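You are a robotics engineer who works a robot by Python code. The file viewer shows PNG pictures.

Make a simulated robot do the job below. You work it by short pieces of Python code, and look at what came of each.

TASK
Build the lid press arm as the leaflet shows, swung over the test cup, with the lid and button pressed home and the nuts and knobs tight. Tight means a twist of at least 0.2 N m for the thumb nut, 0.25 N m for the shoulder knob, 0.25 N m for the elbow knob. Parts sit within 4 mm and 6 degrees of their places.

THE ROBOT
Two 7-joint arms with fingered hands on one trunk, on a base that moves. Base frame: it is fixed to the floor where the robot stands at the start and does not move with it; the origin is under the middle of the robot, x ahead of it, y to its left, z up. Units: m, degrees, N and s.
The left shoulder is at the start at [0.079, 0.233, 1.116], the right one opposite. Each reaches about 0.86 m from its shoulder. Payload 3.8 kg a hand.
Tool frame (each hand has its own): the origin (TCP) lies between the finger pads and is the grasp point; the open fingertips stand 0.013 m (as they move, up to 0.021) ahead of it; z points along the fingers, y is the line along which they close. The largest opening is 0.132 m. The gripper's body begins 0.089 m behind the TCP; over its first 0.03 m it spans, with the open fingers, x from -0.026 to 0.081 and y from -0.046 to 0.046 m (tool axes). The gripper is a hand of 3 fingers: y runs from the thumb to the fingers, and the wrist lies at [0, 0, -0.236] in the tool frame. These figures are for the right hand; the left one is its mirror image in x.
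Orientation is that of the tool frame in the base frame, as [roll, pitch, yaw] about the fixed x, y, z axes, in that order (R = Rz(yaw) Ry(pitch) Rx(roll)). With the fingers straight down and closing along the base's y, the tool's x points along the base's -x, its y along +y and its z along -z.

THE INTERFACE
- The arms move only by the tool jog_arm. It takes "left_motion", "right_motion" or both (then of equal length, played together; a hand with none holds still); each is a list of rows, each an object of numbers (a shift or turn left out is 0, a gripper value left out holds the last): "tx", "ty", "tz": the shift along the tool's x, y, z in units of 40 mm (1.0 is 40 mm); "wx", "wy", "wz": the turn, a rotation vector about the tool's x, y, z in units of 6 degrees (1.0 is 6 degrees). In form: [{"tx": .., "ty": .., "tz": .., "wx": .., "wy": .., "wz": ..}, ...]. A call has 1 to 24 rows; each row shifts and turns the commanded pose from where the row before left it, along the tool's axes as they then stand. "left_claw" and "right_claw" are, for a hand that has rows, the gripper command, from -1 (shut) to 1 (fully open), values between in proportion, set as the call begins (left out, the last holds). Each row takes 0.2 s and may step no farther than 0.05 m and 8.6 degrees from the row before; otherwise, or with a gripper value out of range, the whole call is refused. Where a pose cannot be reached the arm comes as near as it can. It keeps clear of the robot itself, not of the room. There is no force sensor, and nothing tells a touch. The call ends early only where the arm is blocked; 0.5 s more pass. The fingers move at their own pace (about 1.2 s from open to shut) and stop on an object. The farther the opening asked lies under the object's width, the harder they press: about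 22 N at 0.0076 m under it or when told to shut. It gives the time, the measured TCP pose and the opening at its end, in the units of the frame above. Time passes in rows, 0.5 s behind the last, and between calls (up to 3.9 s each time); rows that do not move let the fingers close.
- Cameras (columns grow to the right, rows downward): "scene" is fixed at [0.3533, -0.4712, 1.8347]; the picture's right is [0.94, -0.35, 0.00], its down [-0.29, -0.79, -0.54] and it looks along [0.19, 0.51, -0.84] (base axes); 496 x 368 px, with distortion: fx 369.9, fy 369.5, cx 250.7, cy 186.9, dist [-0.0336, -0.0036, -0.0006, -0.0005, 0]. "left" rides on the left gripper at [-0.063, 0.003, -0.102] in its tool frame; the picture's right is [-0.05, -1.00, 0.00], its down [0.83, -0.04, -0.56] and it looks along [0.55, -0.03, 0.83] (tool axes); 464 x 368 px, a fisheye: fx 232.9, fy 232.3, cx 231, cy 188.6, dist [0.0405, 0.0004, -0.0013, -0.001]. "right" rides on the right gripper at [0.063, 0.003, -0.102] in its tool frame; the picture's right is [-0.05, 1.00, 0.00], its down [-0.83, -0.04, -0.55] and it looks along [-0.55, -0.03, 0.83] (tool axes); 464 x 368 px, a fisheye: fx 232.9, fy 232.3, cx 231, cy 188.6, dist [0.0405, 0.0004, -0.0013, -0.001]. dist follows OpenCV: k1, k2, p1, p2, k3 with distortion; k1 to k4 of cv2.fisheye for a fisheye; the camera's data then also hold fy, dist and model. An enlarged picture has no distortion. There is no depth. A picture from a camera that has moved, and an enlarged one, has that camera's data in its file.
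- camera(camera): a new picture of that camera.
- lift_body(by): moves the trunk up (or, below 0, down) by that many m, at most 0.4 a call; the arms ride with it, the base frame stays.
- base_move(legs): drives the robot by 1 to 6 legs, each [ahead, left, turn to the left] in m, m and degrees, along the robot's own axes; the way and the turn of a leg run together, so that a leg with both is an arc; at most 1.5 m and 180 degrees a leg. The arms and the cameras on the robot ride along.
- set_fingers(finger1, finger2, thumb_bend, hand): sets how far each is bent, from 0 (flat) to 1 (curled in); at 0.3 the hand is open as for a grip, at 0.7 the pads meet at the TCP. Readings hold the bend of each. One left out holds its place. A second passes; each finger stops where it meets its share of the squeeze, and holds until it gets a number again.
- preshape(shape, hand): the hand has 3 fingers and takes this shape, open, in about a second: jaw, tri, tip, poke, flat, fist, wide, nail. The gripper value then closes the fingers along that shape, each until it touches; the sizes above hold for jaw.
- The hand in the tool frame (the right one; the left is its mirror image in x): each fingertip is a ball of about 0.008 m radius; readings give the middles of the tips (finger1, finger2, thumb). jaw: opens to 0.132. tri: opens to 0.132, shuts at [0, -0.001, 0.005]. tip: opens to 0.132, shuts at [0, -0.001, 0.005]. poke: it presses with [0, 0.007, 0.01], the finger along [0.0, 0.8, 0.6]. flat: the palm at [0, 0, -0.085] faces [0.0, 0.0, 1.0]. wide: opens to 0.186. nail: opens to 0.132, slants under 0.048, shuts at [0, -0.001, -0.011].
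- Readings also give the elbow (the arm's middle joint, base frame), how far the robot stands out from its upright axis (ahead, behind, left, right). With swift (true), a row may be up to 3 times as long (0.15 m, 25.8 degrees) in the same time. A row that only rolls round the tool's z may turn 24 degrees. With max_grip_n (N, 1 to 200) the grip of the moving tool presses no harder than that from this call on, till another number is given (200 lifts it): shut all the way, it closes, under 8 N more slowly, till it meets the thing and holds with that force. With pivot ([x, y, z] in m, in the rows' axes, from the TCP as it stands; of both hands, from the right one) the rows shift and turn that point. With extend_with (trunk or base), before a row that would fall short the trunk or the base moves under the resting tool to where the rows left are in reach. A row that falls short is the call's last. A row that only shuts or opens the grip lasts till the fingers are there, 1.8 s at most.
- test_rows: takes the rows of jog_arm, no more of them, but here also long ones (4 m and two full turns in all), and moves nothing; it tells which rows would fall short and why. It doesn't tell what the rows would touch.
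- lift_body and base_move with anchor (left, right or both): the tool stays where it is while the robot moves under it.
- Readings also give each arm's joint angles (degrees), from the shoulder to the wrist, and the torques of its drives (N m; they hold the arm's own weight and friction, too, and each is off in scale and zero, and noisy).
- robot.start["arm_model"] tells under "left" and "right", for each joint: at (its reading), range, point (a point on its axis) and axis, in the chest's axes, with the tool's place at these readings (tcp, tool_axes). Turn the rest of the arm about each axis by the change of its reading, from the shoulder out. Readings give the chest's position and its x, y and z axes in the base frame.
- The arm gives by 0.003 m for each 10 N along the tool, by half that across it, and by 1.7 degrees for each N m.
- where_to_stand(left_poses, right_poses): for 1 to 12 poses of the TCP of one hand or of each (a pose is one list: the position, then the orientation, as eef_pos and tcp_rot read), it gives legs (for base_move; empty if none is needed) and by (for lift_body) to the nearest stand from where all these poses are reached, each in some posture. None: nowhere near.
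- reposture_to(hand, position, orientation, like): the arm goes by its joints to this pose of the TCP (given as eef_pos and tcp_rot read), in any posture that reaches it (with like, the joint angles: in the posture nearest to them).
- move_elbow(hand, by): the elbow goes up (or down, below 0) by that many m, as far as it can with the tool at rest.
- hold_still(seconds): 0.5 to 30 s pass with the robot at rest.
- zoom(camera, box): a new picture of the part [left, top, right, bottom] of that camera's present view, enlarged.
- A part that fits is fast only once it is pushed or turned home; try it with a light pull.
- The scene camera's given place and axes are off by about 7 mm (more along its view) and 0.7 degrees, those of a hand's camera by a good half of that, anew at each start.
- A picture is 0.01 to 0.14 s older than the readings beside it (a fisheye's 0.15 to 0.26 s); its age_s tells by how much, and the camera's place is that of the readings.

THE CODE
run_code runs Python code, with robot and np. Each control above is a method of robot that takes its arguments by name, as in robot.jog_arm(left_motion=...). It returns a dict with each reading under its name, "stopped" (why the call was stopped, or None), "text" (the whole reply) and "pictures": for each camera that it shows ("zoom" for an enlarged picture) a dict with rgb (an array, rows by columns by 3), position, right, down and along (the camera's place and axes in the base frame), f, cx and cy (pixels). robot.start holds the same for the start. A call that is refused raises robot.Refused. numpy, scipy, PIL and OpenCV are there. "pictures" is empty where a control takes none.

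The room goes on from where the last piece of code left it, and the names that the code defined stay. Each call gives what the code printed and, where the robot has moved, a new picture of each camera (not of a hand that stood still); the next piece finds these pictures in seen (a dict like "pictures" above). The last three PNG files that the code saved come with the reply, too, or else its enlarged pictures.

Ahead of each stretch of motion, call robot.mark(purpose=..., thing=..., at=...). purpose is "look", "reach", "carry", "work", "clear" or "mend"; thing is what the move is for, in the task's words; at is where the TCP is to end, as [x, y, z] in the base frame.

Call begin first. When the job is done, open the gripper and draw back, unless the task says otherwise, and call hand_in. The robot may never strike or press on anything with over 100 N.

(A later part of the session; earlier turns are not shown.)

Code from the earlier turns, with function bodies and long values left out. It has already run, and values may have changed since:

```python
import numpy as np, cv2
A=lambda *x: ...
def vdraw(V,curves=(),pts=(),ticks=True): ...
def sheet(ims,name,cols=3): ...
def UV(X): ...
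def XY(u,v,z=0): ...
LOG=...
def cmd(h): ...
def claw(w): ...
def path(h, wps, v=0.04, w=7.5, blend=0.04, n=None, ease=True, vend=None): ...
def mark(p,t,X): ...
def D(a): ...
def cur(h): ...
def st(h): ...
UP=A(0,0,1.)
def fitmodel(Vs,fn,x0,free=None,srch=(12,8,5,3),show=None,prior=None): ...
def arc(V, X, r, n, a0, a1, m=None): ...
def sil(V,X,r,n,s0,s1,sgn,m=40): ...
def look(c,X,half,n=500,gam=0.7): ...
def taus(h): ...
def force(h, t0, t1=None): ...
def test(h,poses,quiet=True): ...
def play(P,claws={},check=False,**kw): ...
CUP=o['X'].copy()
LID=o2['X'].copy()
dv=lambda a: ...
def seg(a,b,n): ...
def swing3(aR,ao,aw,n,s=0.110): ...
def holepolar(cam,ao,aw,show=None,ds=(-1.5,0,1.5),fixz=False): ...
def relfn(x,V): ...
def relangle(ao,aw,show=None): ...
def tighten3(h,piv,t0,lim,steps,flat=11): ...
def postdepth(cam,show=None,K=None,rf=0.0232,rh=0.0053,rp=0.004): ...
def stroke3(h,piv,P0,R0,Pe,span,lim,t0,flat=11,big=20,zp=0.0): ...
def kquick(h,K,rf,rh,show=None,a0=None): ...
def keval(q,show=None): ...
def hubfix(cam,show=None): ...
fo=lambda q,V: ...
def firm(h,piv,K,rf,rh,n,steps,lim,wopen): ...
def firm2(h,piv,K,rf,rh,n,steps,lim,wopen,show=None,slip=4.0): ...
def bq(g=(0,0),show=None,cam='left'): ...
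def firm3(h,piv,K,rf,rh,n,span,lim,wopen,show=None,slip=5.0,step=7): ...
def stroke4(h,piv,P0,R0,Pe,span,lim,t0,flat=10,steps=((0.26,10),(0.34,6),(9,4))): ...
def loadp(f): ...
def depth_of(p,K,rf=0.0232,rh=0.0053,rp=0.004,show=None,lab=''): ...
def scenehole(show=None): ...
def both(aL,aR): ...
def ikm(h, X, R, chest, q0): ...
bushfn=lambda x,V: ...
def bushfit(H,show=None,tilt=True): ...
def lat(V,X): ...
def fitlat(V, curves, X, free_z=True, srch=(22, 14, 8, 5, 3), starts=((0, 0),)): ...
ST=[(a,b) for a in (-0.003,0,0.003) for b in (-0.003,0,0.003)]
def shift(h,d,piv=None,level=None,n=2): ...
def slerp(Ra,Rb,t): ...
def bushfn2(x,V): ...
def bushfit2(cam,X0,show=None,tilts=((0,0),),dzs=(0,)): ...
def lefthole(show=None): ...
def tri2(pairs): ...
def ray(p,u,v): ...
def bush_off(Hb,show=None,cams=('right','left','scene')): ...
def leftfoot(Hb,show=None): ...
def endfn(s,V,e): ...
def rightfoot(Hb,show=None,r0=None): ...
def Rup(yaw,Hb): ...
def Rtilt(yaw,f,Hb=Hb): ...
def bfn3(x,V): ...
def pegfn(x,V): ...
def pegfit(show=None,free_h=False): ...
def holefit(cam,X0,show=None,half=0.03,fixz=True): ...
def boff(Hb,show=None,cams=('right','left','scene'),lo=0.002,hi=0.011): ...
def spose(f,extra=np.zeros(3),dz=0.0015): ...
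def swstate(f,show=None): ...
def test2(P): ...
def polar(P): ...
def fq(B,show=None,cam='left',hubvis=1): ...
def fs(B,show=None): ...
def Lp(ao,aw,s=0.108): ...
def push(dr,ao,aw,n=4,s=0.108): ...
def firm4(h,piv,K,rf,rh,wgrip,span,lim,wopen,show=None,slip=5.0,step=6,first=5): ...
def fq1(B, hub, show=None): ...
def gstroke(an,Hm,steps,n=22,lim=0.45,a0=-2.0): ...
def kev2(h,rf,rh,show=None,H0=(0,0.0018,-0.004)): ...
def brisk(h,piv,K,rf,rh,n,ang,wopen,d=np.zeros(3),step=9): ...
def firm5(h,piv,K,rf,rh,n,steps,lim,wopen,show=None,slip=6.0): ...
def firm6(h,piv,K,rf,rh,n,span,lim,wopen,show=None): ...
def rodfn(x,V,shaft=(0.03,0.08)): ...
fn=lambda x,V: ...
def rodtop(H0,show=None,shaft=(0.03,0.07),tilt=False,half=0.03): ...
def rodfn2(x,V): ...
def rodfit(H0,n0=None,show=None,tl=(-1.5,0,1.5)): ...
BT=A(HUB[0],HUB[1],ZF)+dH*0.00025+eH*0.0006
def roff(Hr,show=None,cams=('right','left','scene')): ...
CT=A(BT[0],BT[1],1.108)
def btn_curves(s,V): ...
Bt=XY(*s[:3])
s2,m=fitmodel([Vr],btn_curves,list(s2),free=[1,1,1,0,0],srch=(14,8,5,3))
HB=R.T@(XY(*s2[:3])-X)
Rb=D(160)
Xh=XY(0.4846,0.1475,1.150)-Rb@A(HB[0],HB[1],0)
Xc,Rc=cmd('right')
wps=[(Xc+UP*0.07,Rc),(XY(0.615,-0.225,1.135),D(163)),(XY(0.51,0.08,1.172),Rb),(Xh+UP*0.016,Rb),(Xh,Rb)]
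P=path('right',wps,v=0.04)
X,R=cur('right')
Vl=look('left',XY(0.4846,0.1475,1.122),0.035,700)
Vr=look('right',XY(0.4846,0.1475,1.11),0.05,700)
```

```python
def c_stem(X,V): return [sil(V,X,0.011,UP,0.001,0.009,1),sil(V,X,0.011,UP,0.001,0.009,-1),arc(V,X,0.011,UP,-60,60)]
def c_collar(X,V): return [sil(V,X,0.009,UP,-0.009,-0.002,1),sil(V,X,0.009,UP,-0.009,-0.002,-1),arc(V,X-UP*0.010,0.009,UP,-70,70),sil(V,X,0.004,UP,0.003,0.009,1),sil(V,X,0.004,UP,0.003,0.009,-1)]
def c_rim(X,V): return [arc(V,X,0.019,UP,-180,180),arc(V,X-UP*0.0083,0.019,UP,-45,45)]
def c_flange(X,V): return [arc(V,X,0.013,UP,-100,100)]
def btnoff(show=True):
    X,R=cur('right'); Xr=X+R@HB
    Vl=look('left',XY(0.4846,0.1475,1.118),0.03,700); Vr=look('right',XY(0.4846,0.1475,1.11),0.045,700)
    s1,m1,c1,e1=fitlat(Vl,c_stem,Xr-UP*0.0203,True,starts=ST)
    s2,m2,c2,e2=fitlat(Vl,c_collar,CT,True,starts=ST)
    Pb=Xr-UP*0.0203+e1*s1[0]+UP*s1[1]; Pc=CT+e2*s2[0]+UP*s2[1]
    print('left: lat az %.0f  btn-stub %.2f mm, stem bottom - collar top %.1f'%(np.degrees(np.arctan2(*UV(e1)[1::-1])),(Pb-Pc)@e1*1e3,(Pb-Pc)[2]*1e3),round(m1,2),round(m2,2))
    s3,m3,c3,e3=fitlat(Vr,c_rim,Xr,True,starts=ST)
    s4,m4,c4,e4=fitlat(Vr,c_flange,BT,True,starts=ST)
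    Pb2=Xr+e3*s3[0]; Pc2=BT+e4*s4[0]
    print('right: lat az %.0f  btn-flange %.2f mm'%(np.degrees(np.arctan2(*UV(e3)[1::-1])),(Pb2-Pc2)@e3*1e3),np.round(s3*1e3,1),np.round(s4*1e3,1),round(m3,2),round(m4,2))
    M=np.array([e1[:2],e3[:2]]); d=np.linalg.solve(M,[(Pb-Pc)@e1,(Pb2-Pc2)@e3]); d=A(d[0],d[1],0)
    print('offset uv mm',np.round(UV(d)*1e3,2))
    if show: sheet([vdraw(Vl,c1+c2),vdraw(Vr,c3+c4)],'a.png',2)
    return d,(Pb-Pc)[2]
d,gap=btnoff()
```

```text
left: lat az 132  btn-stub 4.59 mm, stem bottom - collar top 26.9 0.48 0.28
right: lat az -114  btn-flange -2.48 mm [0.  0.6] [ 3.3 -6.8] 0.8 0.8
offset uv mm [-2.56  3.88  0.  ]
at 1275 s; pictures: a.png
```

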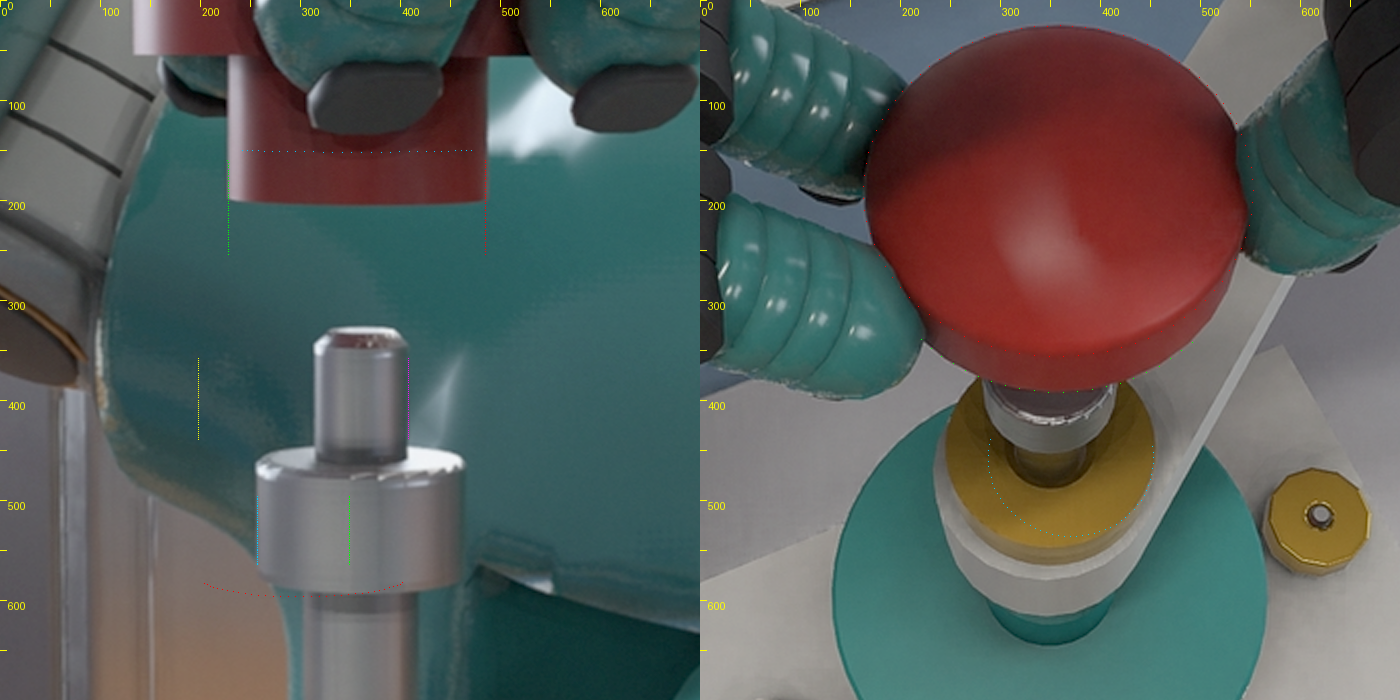

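```python
def c_stem(X,V): return [sil(V,X,0.011,UP,-0.009,-0.001,1),sil(V,X,0.011,UP,-0.009,-0.001,-1),arc(V,X,0.011,UP,-60,60)]
def c_collar(X,V): return [sil(V,X,0.009,UP,0.002,0.009,1),sil(V,X,0.009,UP,0.002,0.009,-1),arc(V,X-UP*0.010,0.009,UP,-70,70),sil(V,X,0.004,UP,-0.009,-0.002,1),sil(V,X,0.004,UP,-0.009,-0.002,-1)]
def c_flange(X,V): return [arc(V,X,0.016,UP,-110,110)]
d,gap=btnoff()
```

```text
left: lat az 132  btn-stub -0.37 mm, stem bottom - collar top 22.3 0.26 0.02
right: lat az -114  btn-flange 0.79 mm [0.  0.6] [  0.  -12.7] 0.78 0.25
offset uv mm [-0.27 -0.74  0.  ]
at 1275 s; pictures: a.png
```

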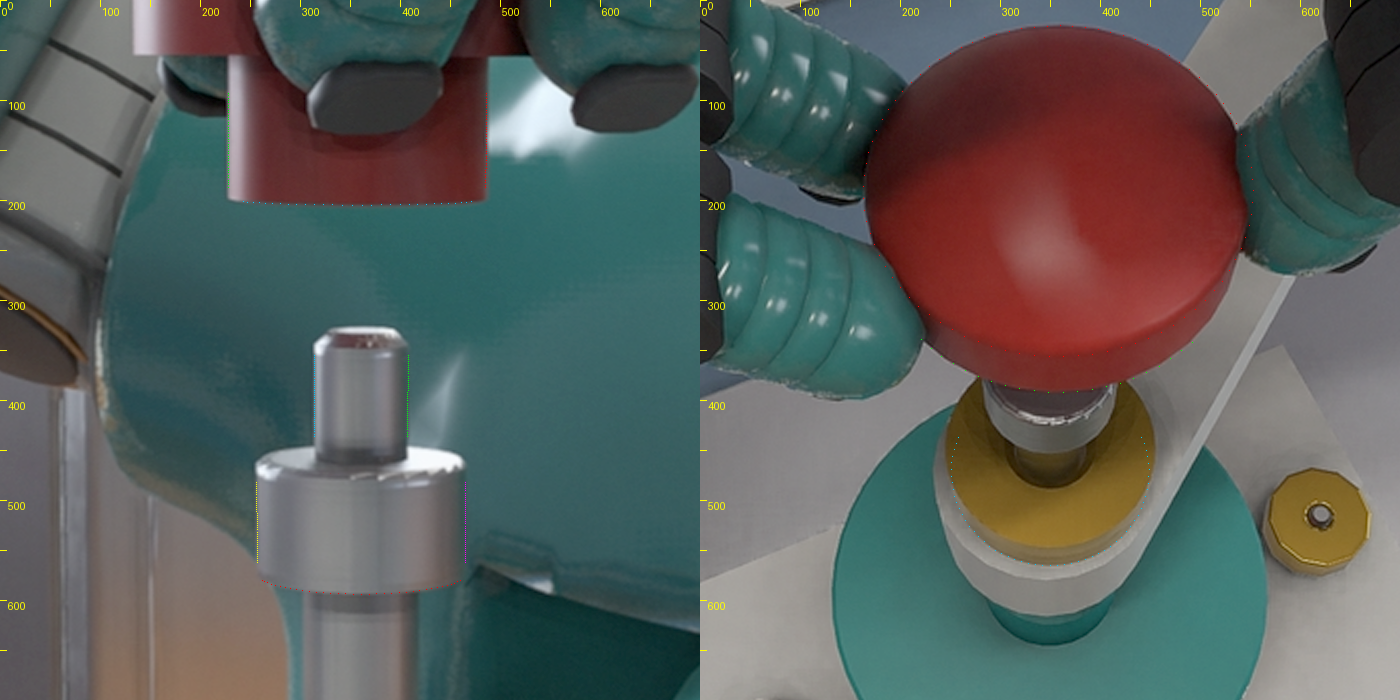

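```python
Xc,Rc=cmd('right'); t0=taus('right')
Xe=Xc-d-UP*0.0135
mark('carry','red button',Xe)
play({'right':[(Xc-d-UP*0.005,Rc),(Xc-d-UP*0.009,Rc),(Xc-d-UP*0.0115,Rc),(Xe,Rc)]})
st('right'); print(force('right',t0))
d,gap=btnoff()
```

```text
right t 1275.7 uvz [0.4833 0.146  1.1367] rpy [-179.9    0.   160. ] | meas-cmd mm [-1.  -0.8  0.2] deg [-0.11  0.02 -0.01] | w 0.0319
   q [145.8, 39.3, -77.2, 86.5, 124.4, -99.0, 25.0] tau [18.22, 3.16, 3.29, -3.45, -0.11, 0.08, -0.06] elbow [ 0.485 -0.146  1.313] tips [[12.4, 22.9, 5.2], [-12.3, 23.1, 4.6], [0.1, -23.4, 4.0]]
(array([ 0.1, -0.8,  0.6]), -0.0)
left: lat az 133  btn-stub -0.37 mm, stem bottom - collar top 8.7 0.37 0.49
right: lat az -114  btn-flange 0.23 mm [-0.   0.7] [  0.1 -13.4] 0.82 0.25
offset uv mm [ 0.19 -0.33  0.  ]
at 1276 s; pictures: scene, right, a.png
```

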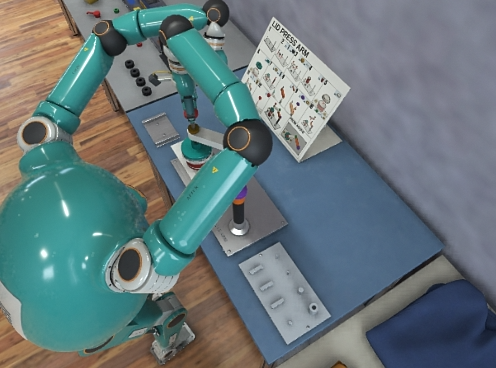

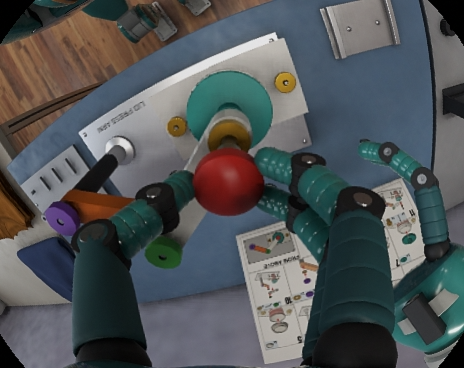

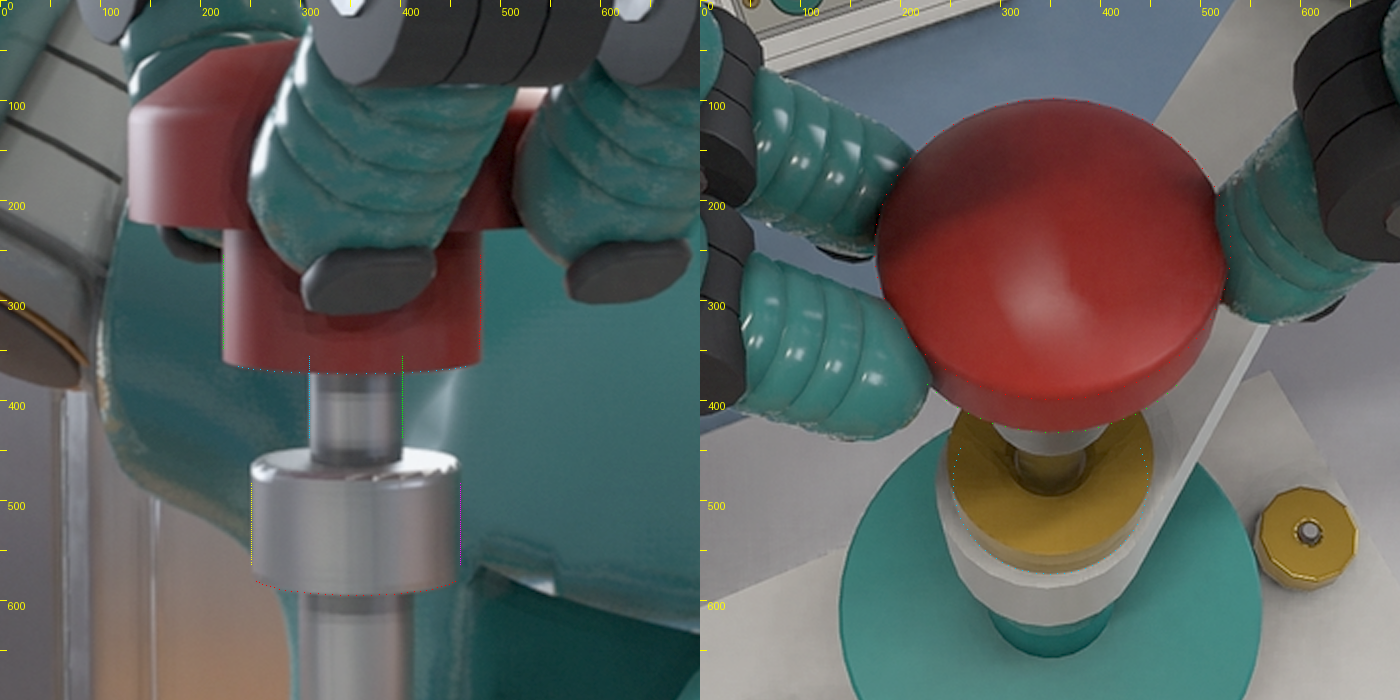

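```python
Xc,Rc=cmd('right')
Xe=Xc-d-UP*0.0075
mark('work','red button',Xe)
play({'right':[(Xc-d-UP*0.0025,Rc),(Xc-d-UP*0.005,Rc),(Xe,Rc)]})
st('right'); print(force('right',t0))
d,gap=btnoff()
```

```text
right t 1276.6 uvz [0.483  0.146  1.1298] rpy [180.    0.1 159.9] | meas-cmd mm [-1.1 -1.1  0.8] deg [-0.02 -0.14 -0.09] | w 0.0318
   q [145.1, 39.4, -77.3, 87.6, 123.9, -98.2, 25.4] tau [17.13, 3.2, 2.92, -3.4, -0.1, 0.01, 0.02] elbow [ 0.486 -0.148  1.309] tips [[12.4, 22.9, 5.2], [-12.3, 23.1, 4.6], [0.1, -23.4, 4.0]]
(array([ 0. , -0.6,  2.1]), 0.08)
left: lat az 132  btn-stub -0.17 mm, stem bottom - collar top -0.1 0.75 0.32
right: lat az -114  btn-flange 0.06 mm [-0.1  0.7] [  0.3 -12.4] 0.75 0.24
offset uv mm [ 0.11 -0.12  0.  ]
at 1277 s; pictures: scene, right, a.png
```

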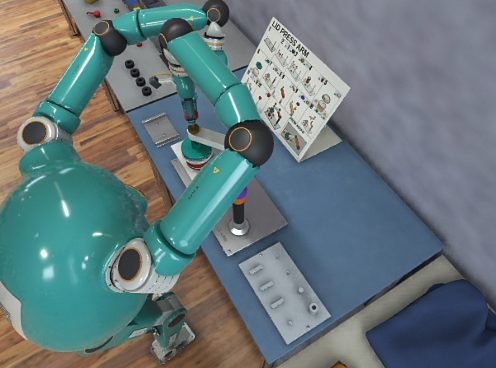

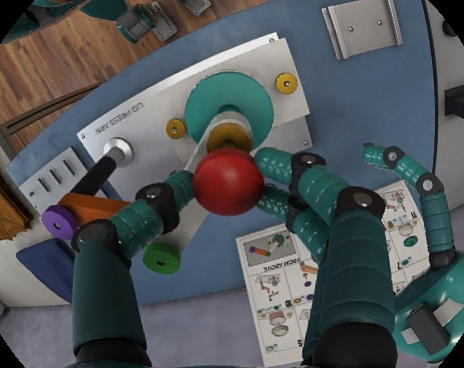

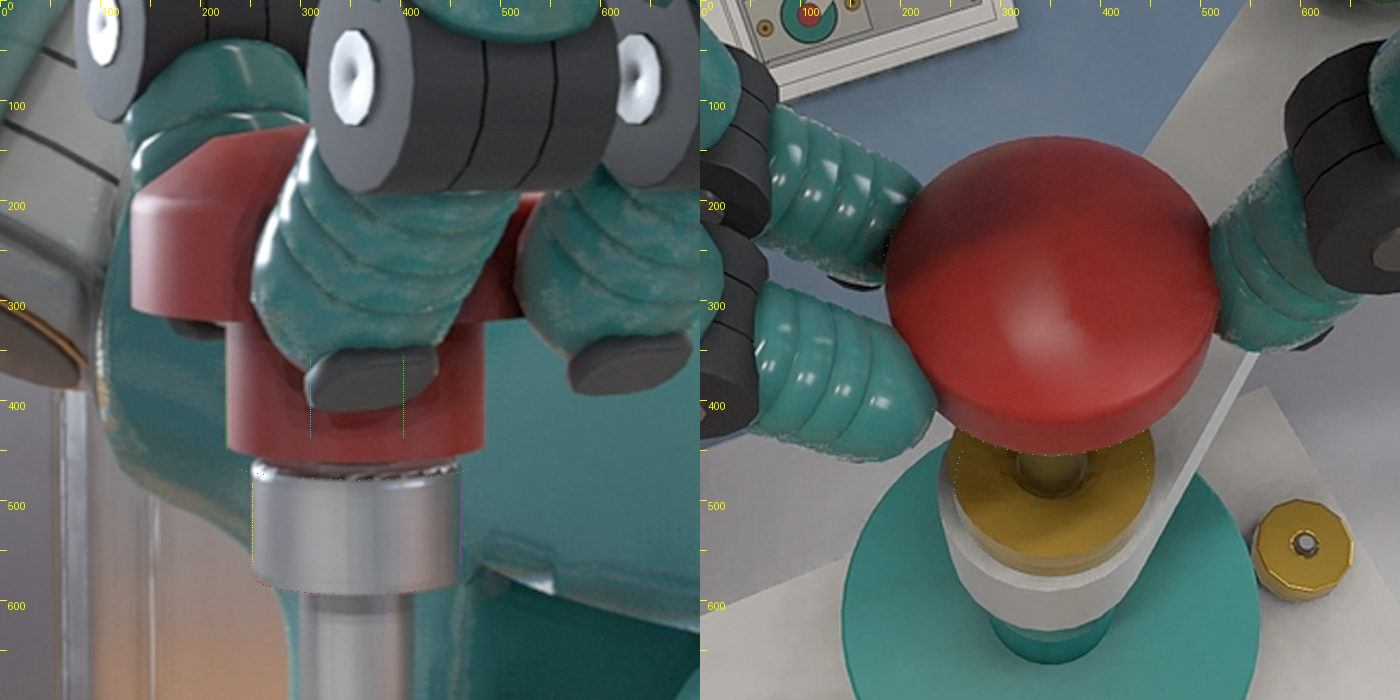

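```python
Xc,Rc=cmd('right'); XB0=Xc.copy()
mark('work','red button',Xc-UP*0.006)
play({'right':[(Xc-UP*0.001,Rc),(Xc-UP*0.003,Rc),(Xc-UP*0.005,Rc),(Xc-UP*0.006,Rc)]},{'right':claw(0.0245)})
st('right'); print(force('right',t0))
def gapview(name='a.png',extra=()):
    Vl=look('left',XY(0.4846,0.1475,1.112),0.025,800)
    s2,m2,c2,e2=fitlat(Vl,lambda X,V:c_collar(X,V)[:3],CT,True,starts=ST)
    print('collar lat,z',np.round(s2*1e3,2),round(m2,2))
    sheet([vdraw(Vl,c2)]+list(extra),name,2); return Vl,s2
Vl,sc=gapview()
```

```text
right t 1277.7 uvz [0.4825 0.1475 1.1279] rpy [179.8   0.1 160. ] | meas-cmd mm [-1.6  0.4  4.9] deg [ 0.12 -0.16 -0.05] | w 0.0314
   q [144.9, 39.5, -77.2, 88.1, 123.6, -97.8, 25.8] tau [13.96, 1.91, 1.92, -1.43, 0.04, 0.01, -0.02] elbow [ 0.489 -0.148  1.308] tips [[12.1, 21.4, 5.3], [-12.3, 21.6, 4.8], [0.2, -23.2, 2.9]]
(array([ 0.9, -0.3,  9.1]), 0.02)
collar lat,z [ 1.69 -0.15] 0.48
at 1278 s; pictures: scene, a.png
```

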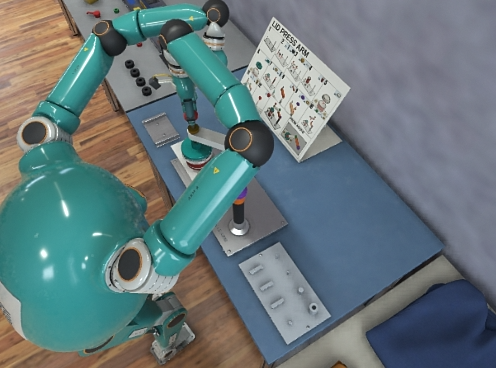

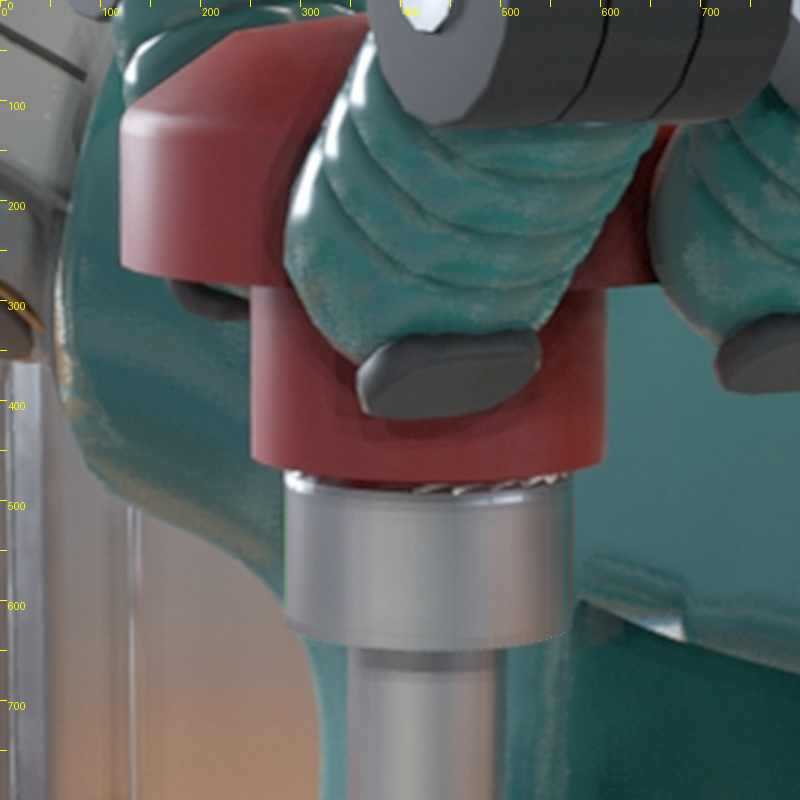

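```python
Xc,Rc=cmd('right'); e132=dv(132)
dd=-e132*0.0008
play({'right':[(Xc+dd-UP*0.0015,Rc),(Xc+dd-UP*0.003,Rc),(Xc+dd-UP*0.0035,Rc)]})
st('right'); print(force('right',t0))
Vl,sc=gapview()
```

```text
right t 1278.3 uvz [0.4825 0.1458 1.1267] rpy [179.6   0.2 159.9] | meas-cmd mm [-2.1 -0.7  7.2] deg [ 0.29 -0.33 -0.09] | w 0.0313
   q [144.8, 39.6, -77.2, 88.4, 123.5, -97.6, 25.9] tau [11.81, 1.12, 0.22, -0.79, 0.0, -0.09, -0.01] elbow [ 0.486 -0.151  1.306] tips [[12.3, 22.3, 4.3], [-11.6, 21.8, 4.3], [0.2, -23.2, 2.9]]
(array([ 0.5,  0. , 14.6]), 0.03)
collar lat,z [0.09 0.54] 0.49
at 1278 s; pictures: scene, a.png
```

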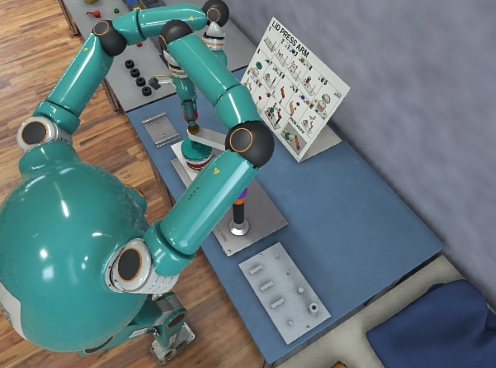

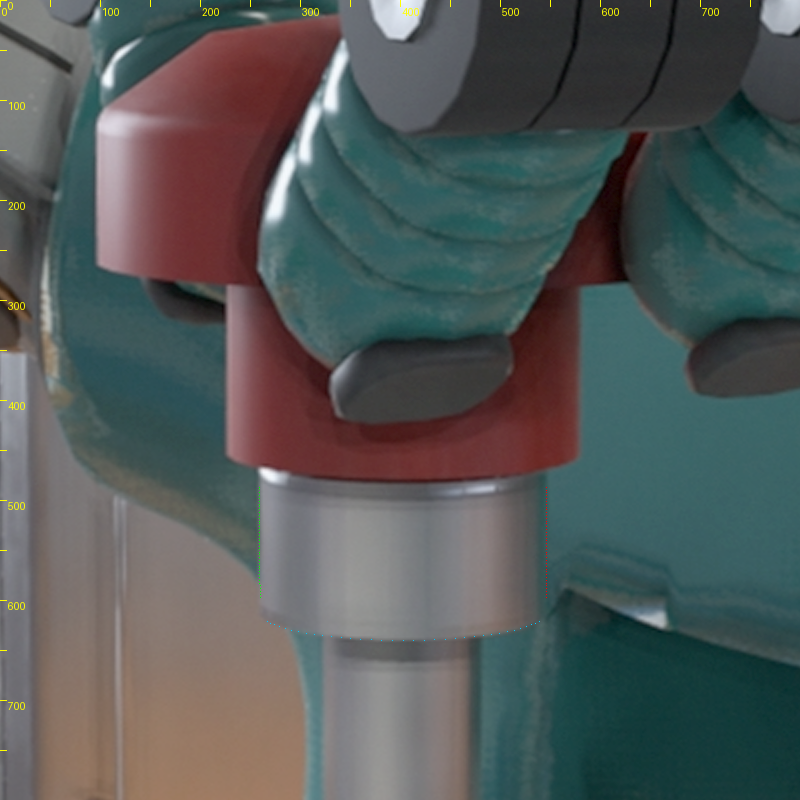

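```python
def gapfit(show=True):
    Vl=look('left',XY(0.4846,0.1475,1.108),0.02,800)
    s2,m2,c2,e2=fitlat(Vl,lambda X,V:c_collar(X,V)[:3],CT,True,starts=ST)
    Pc=CT+e2*s2[0]+UP*s2[1]
    cs=lambda X,V:[sil(V,X,0.011,UP,-0.006,-0.001,1),sil(V,X,0.011,UP,-0.006,-0.001,-1),arc(V,X,0.011,UP,-85,-58),arc(V,X,0.011,UP,58,85),arc(V,X,0.011,UP,-50,50)]
    s1,m1,c1,e1=fitlat(Vl,cs,Pc+UP*0.0006,True,srch=(8,5,3))
    print('collar lat,z',np.round(s2*1e3,2),round(m2,2),' stem lat %.2f gap %.2f'%(s1[0]*1e3,s1[1]*1e3+0.6),round(m1,2))
    if show: sheet([vdraw(Vl,c1+c2)],'a.png',1)
    return Vl
Vl=gapfit(); print(UV(Vl['src']['position']))
```

```text
collar lat,z [0.16 0.54] 0.45  stem lat -0.02 gap 0.16 0.26
[0.6467 0.2935 1.1427]
at 1278 s; pictures: a.png
```

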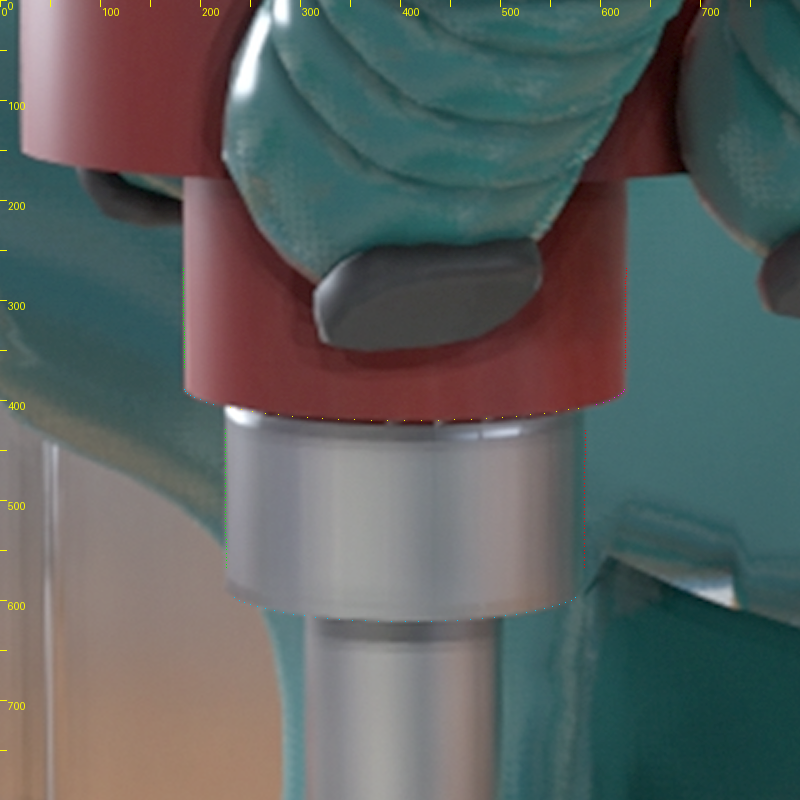

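```python
Xc,Rc=cmd('right')
play({'right':[(Xc-UP*0.0015,Rc),(Xc-UP*0.003,Rc),(Xc-UP*0.003,Rc)]})
st('right'); print(force('right',t0))
Vl=gapfit()
```

```text
right t 1279.0 uvz [0.4826 0.1461 1.1272] rpy [179.4   0.2 159.9] | meas-cmd mm [-2.  -0.4 10.7] deg [ 0.46 -0.4  -0.08] | w 0.0314
   q [146.1, 40.0, -78.6, 88.5, 124.4, -96.6, 25.4] tau [9.31, 0.6, -0.39, -0.13, 0.07, -0.11, -0.01] elbow [ 0.484 -0.149  1.308] tips [[12.3, 22.3, 4.3], [-11.6, 21.8, 4.3], [0.2, -23.2, 2.9]]
(array([ 0.5,  0.2, 18.6]), 0.03)
collar lat,z [0.38 0.9 ] 0.48  stem lat 0.01 gap 0.15 0.27
at 1279 s; pictures: scene, a.png
```

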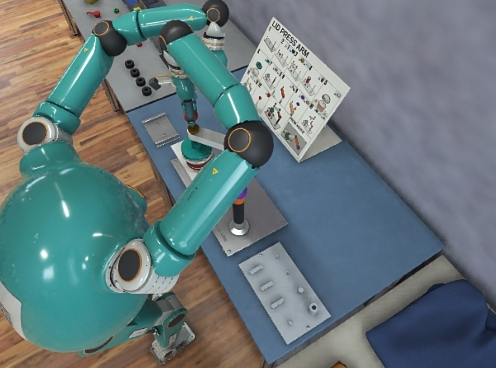

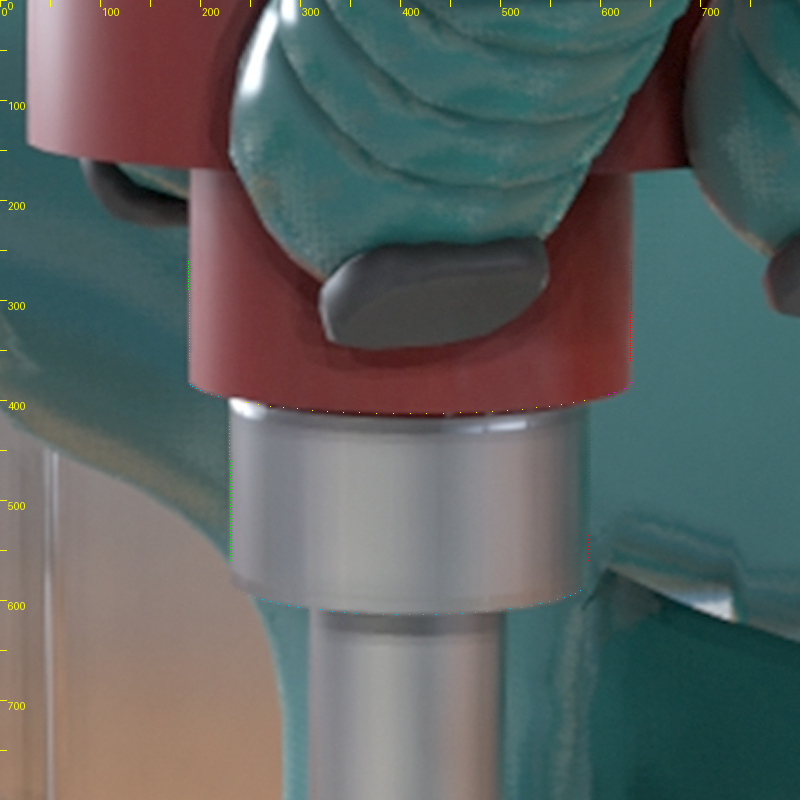

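```python
Xc,Rc=cmd('right'); print(UV(Xc))
Xp=Xc.copy(); Xp[2]=1.1322
mark('work','red button',Xp)
play({'right':[(Xc+(Xp-Xc)*f,Rc) for f in (0.4,0.7,0.88,1.0)]})
st('right'); print(force('right',t0))
Vl=look('left',XY(0.4846,0.1475,1.075),0.075,900)
V2=look('left',XY(0.4846,0.1475,1.108),0.025,900)
sheet([vdraw(Vl),vdraw(V2,c_collar(CT+UP*0.0005,V2)[:3])],'a.png',2)
```

```text
[0.4846 0.1465 1.1165]
right t 1280.1 uvz [0.4836 0.1462 1.133 ] rpy [-180.   -0.  160.] | meas-cmd mm [-1.  -0.3  0.8] deg [-0.    0.01  0.04] | w 0.0312
   q [146.4, 39.6, -78.3, 87.1, 124.8, -98.0, 24.8] tau [19.23, 2.94, 3.4, -4.2, -0.03, -0.05, -0.02] elbow [ 0.482 -0.146  1.31 ] tips [[13.0, 23.0, 3.8], [-11.8, 23.2, 4.6], [0.2, -23.2, 2.9]]
(array([ 0.3, -0.5, -1.2]), 0.04)
at 1280 s; pictures: scene, right, a.png
```

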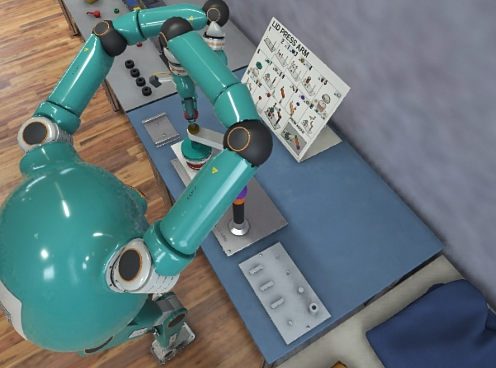

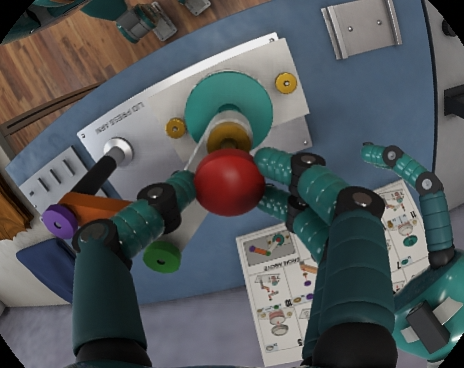

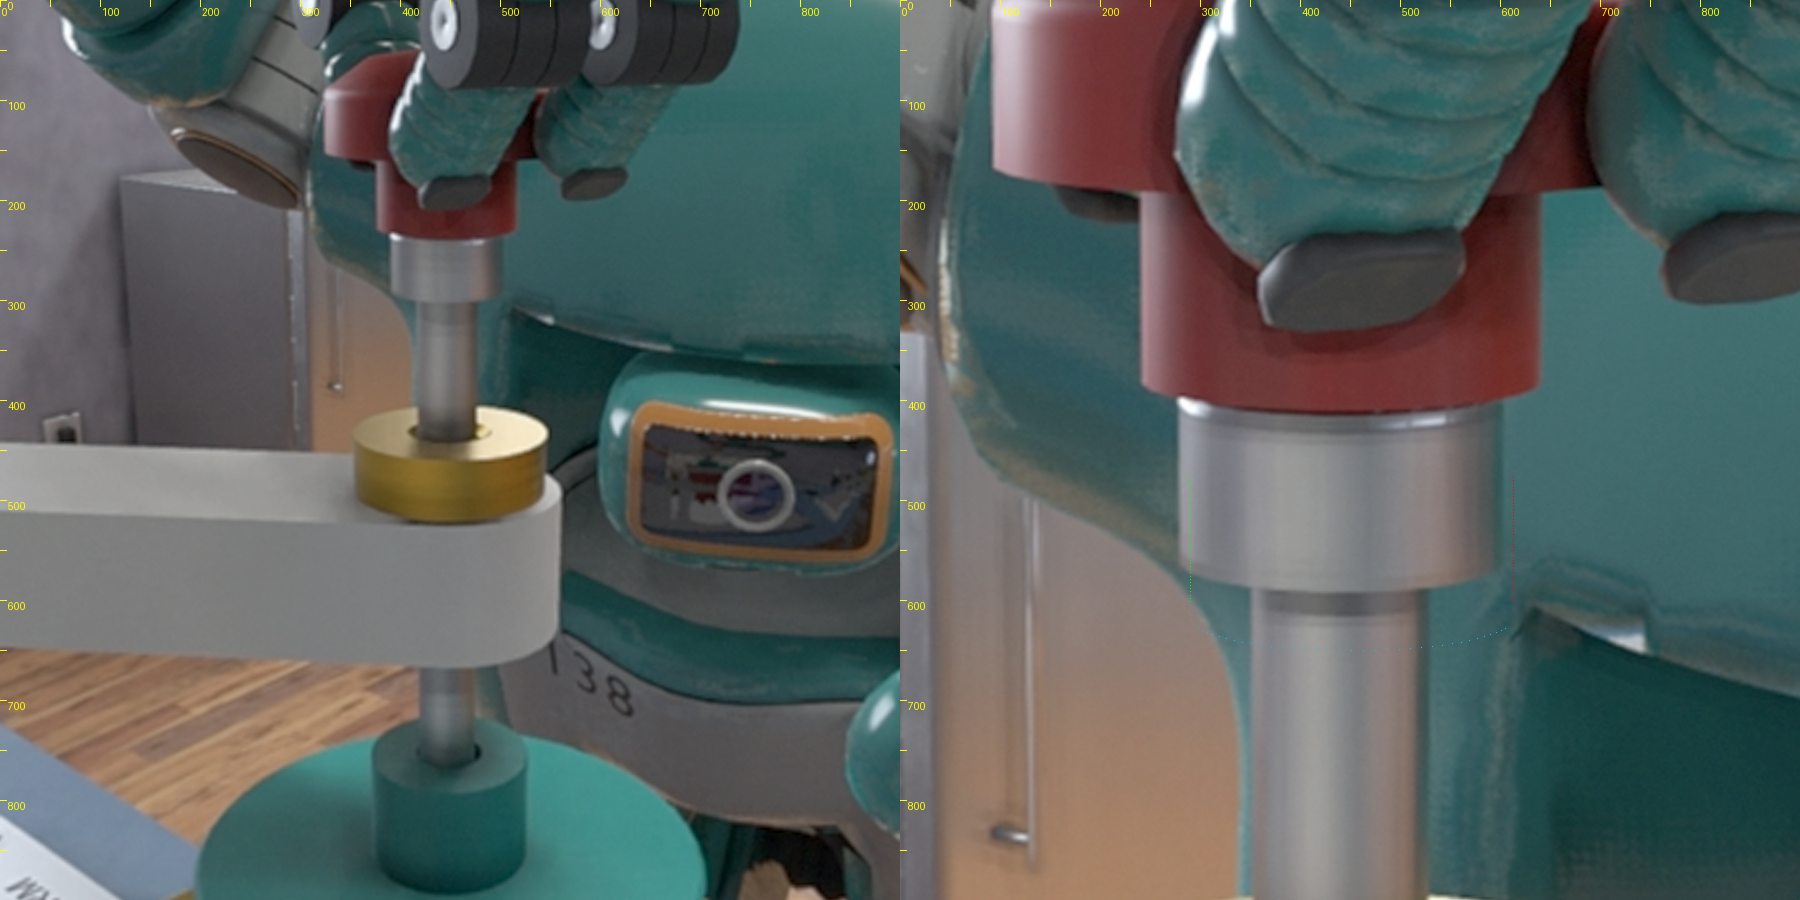

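```python
Lc=XY(0.4851,0.1477,0.98)
Va=look('left',Lc,0.06,900); Vb=look('scene',Lc,0.07,900)
sheet([vdraw(Va),vdraw(Vb)],'a.png',2)
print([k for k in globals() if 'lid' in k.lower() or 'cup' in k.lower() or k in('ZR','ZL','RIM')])
```

```text
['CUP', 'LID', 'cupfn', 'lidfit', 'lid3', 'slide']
at 1280 s; pictures: a.png
```

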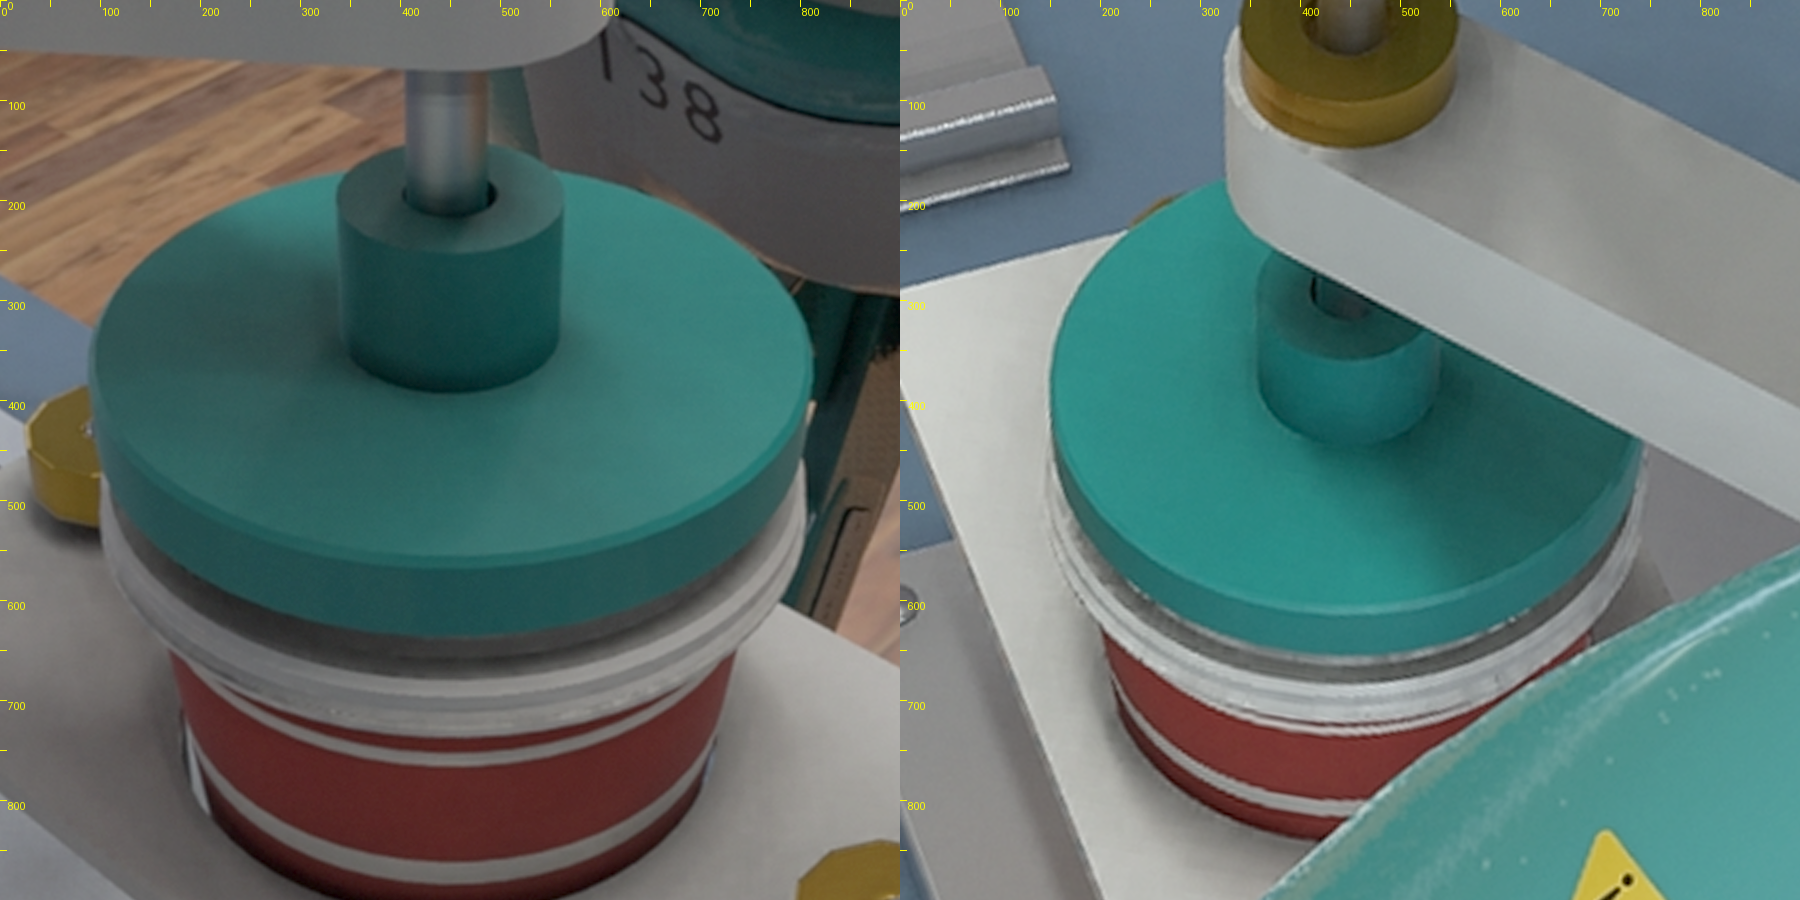

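```python
print(type(LOG),len(LOG)); print(str(LOG[0])[:300])
print('CUP',UV(CUP) if np.size(CUP)==3 else CUP,'LID',UV(LID) if np.size(LID)==3 else LID)
import os
fs_=sorted(os.listdir('.'),key=os.path.getmtime); print(len(fs_)); print([f for f in fs_ if not f[0].isdigit()][:80])
```

```text
<class 'list'> 693
{'stopped': None, 'time_s': 1.8, 'left_eef_pos': [0.4492, 0.4304, 1.1469], 'left_tcp_rot': [180.0, 0.0, -169.3], 'left_width': 0.132, 'left_shape': 'jaw', 'left_bend': [0.3, 0.3, 0.3], 'left_fingertips': [[-0.0122, 0.0744, 0.0049], [0.0114, 0.0744, 0.0051], [0.0004, -0.0752, 0.0043]], 'left_joint an
CUP [0.4862 0.1465 0.9771] LID [0.685  0.3618 0.8588]
27
['now.json', 'printed.txt', 'leaflet.png', 'l1.png', 'l2.png', 'l3.png', 'lib.py', 'lib2.py', 'lib3.py', 'lib4.py', 'lib5.py', 'lib6.py', 'lib7.py', 'lib8.py', 'lib9.py', 'lib10.py', 'lib11.py', 'c.png', 'lib12.py', 'b.png', 't.png', 'pics', 'a.png', '.new', '.shown', '.mark', '.link']
at 1280 s; pictures: none, as the robot has not moved
```

```python
last=None
for i,r in enumerate(LOG):
    if 'left_eef_pos' not in r: continue
    for h in ('left','right'):
        p=UV(r[h+'_eef_pos'])
        if np.hypot(p[0]-0.486,p[1]-0.1465)<0.06 and 0.94<p[2]<1.04 and r['time_s']<700:
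            key=(h,r['time_s'])
            if key!=last:
                print(i,h,r['time_s'],np.round(p,4),r[h+'_width'],r[h+'_shape'],np.round(r[h+'_tcp_rot'],0),np.round(r.get(h+'_joint_torques',r.get(h+'_torques',[0]))[:4],1))
            last=key
print([k for k in LOG[0].keys()])
```

```text
24 left 53.5 [0.4866 0.1454 0.9787] 0.0676 jaw [ 180.    0. -114.] [0]
29 left 64.3 [0.4851 0.145  0.9624] 0.0986 jaw [-180.    0.  -79.] [0]
30 left 66.1 [0.4835 0.1467 0.9447] 0.0984 jaw [-180.    0.  -79.] [0]
33 left 69.7 [0.4832 0.1461 0.9791] 0.1184 jaw [-180.    0.  -79.] [0]
160 right 283.1 [0.4859 0.1463 0.9651] 0.0703 jaw [178.   1. -79.] [0]
161 right 283.5 [0.4854 0.1471 0.9639] 0.0704 jaw [178.   1. -79.] [0]
162 right 285.1 [0.4855 0.1454 0.9646] 0.1028 jaw [178.   1. -79.] [0]
167 left 296.1 [0.4866 0.1463 1.0052] 0.0755 jaw [180.   1. 164.] [0]
168 left 297.7 [0.4875 0.1503 0.9956] 0.0753 jaw [180.   1. 164.] [0]
169 left 298.4 [0.4868 0.1496 0.9951] 0.0787 jaw [180.   1. 164.] [0]
170 left 299.5 [0.4859 0.148  1.0168] 0.0943 jaw [180.   0. 164.] [0]
171 left 302.0 [0.4859 0.1481 1.0166] 0.0225 jaw [180.   0. 164.] [0]
172 left 303.6 [0.4864 0.148  1.0064] 0.0225 jaw [-180.    0.  164.] [0]
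173 left 304.5 [0.4866 0.1478 1.0065] 0.0216 jaw [-180.    0.  164.] [0]
174 left 305.4 [0.4866 0.1478 1.0065] 0.0217 jaw [-180.    0.  164.] [0]
175 left 306.1 [0.4867 0.148  1.0065] 0.0219 jaw [180.   0. 164.] [0]
176 left 307.0 [0.4867 0.1478 1.0062] 0.0229 jaw [-180.    0.  164.] [0]
177 left 308.3 [0.4864 0.1489 1.0152] 0.0221 jaw [180.   0. 164.] [0]
178 left 309.6 [0.4863 0.149  1.0149] 0.0966 jaw [180.  -0. 164.] [0]
179 left 310.7 [0.4856 0.1484 0.9892] 0.0966 jaw [180.  -0. 164.] [0]
180 left 311.4 [0.4873 0.1462 0.9892] 0.0887 jaw [180.  -0. 164.] [0]
181 left 312.5 [0.4876 0.1454 0.9966] 0.0745 jaw [180.   0. 164.] [0]
182 left 317.1 [0.4892 0.1471 0.9955] 0.0725 jaw [-180.   -0.  164.] [0]
183 left 318.5 [0.489  0.1492 0.9928] 0.1001 jaw [-180.   -0.  164.] [0]
188 left 328.4 [0.483  0.1473 1.0298] 0.0204 jaw [ 180.   -0. -159.] [0]
189 left 329.9 [0.4871 0.1477 1.0186] 0.0204 jaw [-180.   -1. -159.] [0]
190 left 330.6 [0.487  0.1483 1.016 ] 0.0204 jaw [-180.   -1. -159.] [0]
191 left 331.3 [0.4873 0.1465 1.0151] 0.0204 jaw [-180.   -1. -159.] [0]
192 left 332.2 [0.4873 0.1463 1.0146] 0.0206 jaw [-180.   -1. -159.] [0]
193 left 332.9 [0.4866 0.1463 1.014 ] 0.0271 jaw [-180.   -1. -159.] [0]
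194 left 333.4 [0.4866 0.1462 1.014 ] 0.0459 jaw [-180.   -1. -159.] [0]
['stopped', 'time_s', 'left_eef_pos', 'left_tcp_rot', 'left_width', 'left_shape', 'left_bend', 'left_fingertips', 'left_joint angles', 'left_joint torques', 'left_elbow', 'right_eef_pos', 'right_tcp_rot', 'right_width', 'right_shape', 'right_bend', 'right_fingertips', 'right_joint angles', 'right_joint torques', 'right_elbow', 'trunk travel left (down, up)', 'robot x, y, heading', 'stands out', 'chest position', 'chest axes']
at 1280 s; pictures: none, as the robot has not moved
```

```python
p=sorted(os.listdir('pics')); print(len(p),p[:6],p[-6:])
for i in range(167,185):
    r=LOG[i]; print(i,r['time_s'],np.round(UV(r['left_eef_pos']),4),r['left_width'],np.round(r['left_joint torques'],1)[:4],np.round(np.array(r['left_fingertips'])*1e3,0).tolist())
```

```text
12988 ['000_left.json', '000_left.png', '000_right.json', '000_right.png', '000_scene.json', '000_scene.png'] ['997_zoom.json', '997_zoom.png', '998_zoom.json', '998_zoom.png', '999_zoom.json', '999_zoom.png']
167 296.1 [0.4866 0.1463 1.0052] 0.0755 [11.   4.1  6.2 -1.7] [[-12.0, 44.0, 5.0], [12.0, 44.0, 4.0], [0.0, -50.0, 5.0]]
168 297.7 [0.4875 0.1503 0.9956] 0.0753 [10.2  2.5  4.2 -1.3] [[-12.0, 44.0, 5.0], [12.0, 44.0, 4.0], [0.0, -51.0, 3.0]]
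169 298.4 [0.4868 0.1496 0.9951] 0.0787 [11.6  3.8  6.6 -1.9] [[-12.0, 47.0, 5.0], [13.0, 47.0, 4.0], [0.0, -53.0, 4.0]]
170 299.5 [0.4859 0.148  1.0168] 0.0943 [11.   3.8  6.2 -1.7] [[-11.0, 56.0, 5.0], [12.0, 57.0, 5.0], [0.0, -57.0, 4.0]]
171 302.0 [0.4859 0.1481 1.0166] 0.0225 [10.8  3.7  5.8 -1.8] [[-12.0, 18.0, 5.0], [12.0, 18.0, 5.0], [0.0, -20.0, 4.0]]
172 303.6 [0.4864 0.148  1.0064] 0.0225 [ 7.3  2.2  2.2 -0.8] [[-12.0, 18.0, 6.0], [12.0, 19.0, 5.0], [0.0, -20.0, 4.0]]
173 304.5 [0.4866 0.1478 1.0065] 0.0216 [ 6.9  1.   0.8 -0.5] [[-12.0, 18.0, 6.0], [12.0, 19.0, 5.0], [-0.0, -19.0, 4.0]]
174 305.4 [0.4866 0.1478 1.0065] 0.0217 [ 5.4  1.6 -0.2 -0.4] [[-12.0, 18.0, 6.0], [12.0, 19.0, 5.0], [-0.0, -19.0, 4.0]]
175 306.1 [0.4867 0.148  1.0065] 0.0219 [ 4.4  0.7 -1.6  0.3] [[-11.0, 18.0, 5.0], [12.0, 18.0, 5.0], [-0.0, -19.0, 4.0]]
176 307.0 [0.4867 0.1478 1.0062] 0.0229 [ 3.2 -0.7 -3.5  0.4] [[-12.0, 19.0, 5.0], [12.0, 18.0, 5.0], [-0.0, -19.0, 4.0]]
177 308.3 [0.4864 0.1489 1.0152] 0.0221 [10.7  3.9  6.4 -1.5] [[-12.0, 20.0, 6.0], [12.0, 18.0, 5.0], [0.0, -21.0, 4.0]]
178 309.6 [0.4863 0.149  1.0149] 0.0966 [10.9  3.3  5.9 -1.8] [[-12.0, 57.0, 4.0], [13.0, 57.0, 5.0], [-0.0, -58.0, 4.0]]
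179 310.7 [0.4856 0.1484 0.9892] 0.0966 [10.9  4.1  6.2 -1.3] [[-12.0, 57.0, 4.0], [12.0, 57.0, 6.0], [-0.0, -58.0, 4.0]]
180 311.4 [0.4873 0.1462 0.9892] 0.0887 [11.3  3.9  6.  -1.4] [[-12.0, 50.0, 5.0], [12.0, 50.0, 5.0], [0.0, -53.0, 4.0]]
181 312.5 [0.4876 0.1454 0.9966] 0.0745 [11.   3.7  5.9 -1.6] [[-12.0, 43.0, 6.0], [12.0, 45.0, 5.0], [0.0, -48.0, 3.0]]
182 317.1 [0.4892 0.1471 0.9955] 0.0725 [10.2  2.6  4.3 -1. ] [[-12.0, 42.0, 6.0], [12.0, 43.0, 5.0], [-0.0, -46.0, 4.0]]
183 318.5 [0.489  0.1492 0.9928] 0.1001 [11.4  3.7  6.2 -1.6] [[-12.0, 59.0, 4.0], [12.0, 59.0, 5.0], [-0.0, -60.0, 4.0]]
184 319.8 [0.5291 0.1666 1.0418] 0.1008 [11.3  3.9  6.5 -1.1] [[-12.0, 59.0, 4.0], [12.0, 59.0, 5.0], [-0.0, -60.0, 4.0]]
at 1280 s; pictures: none, as the robot has not moved
```

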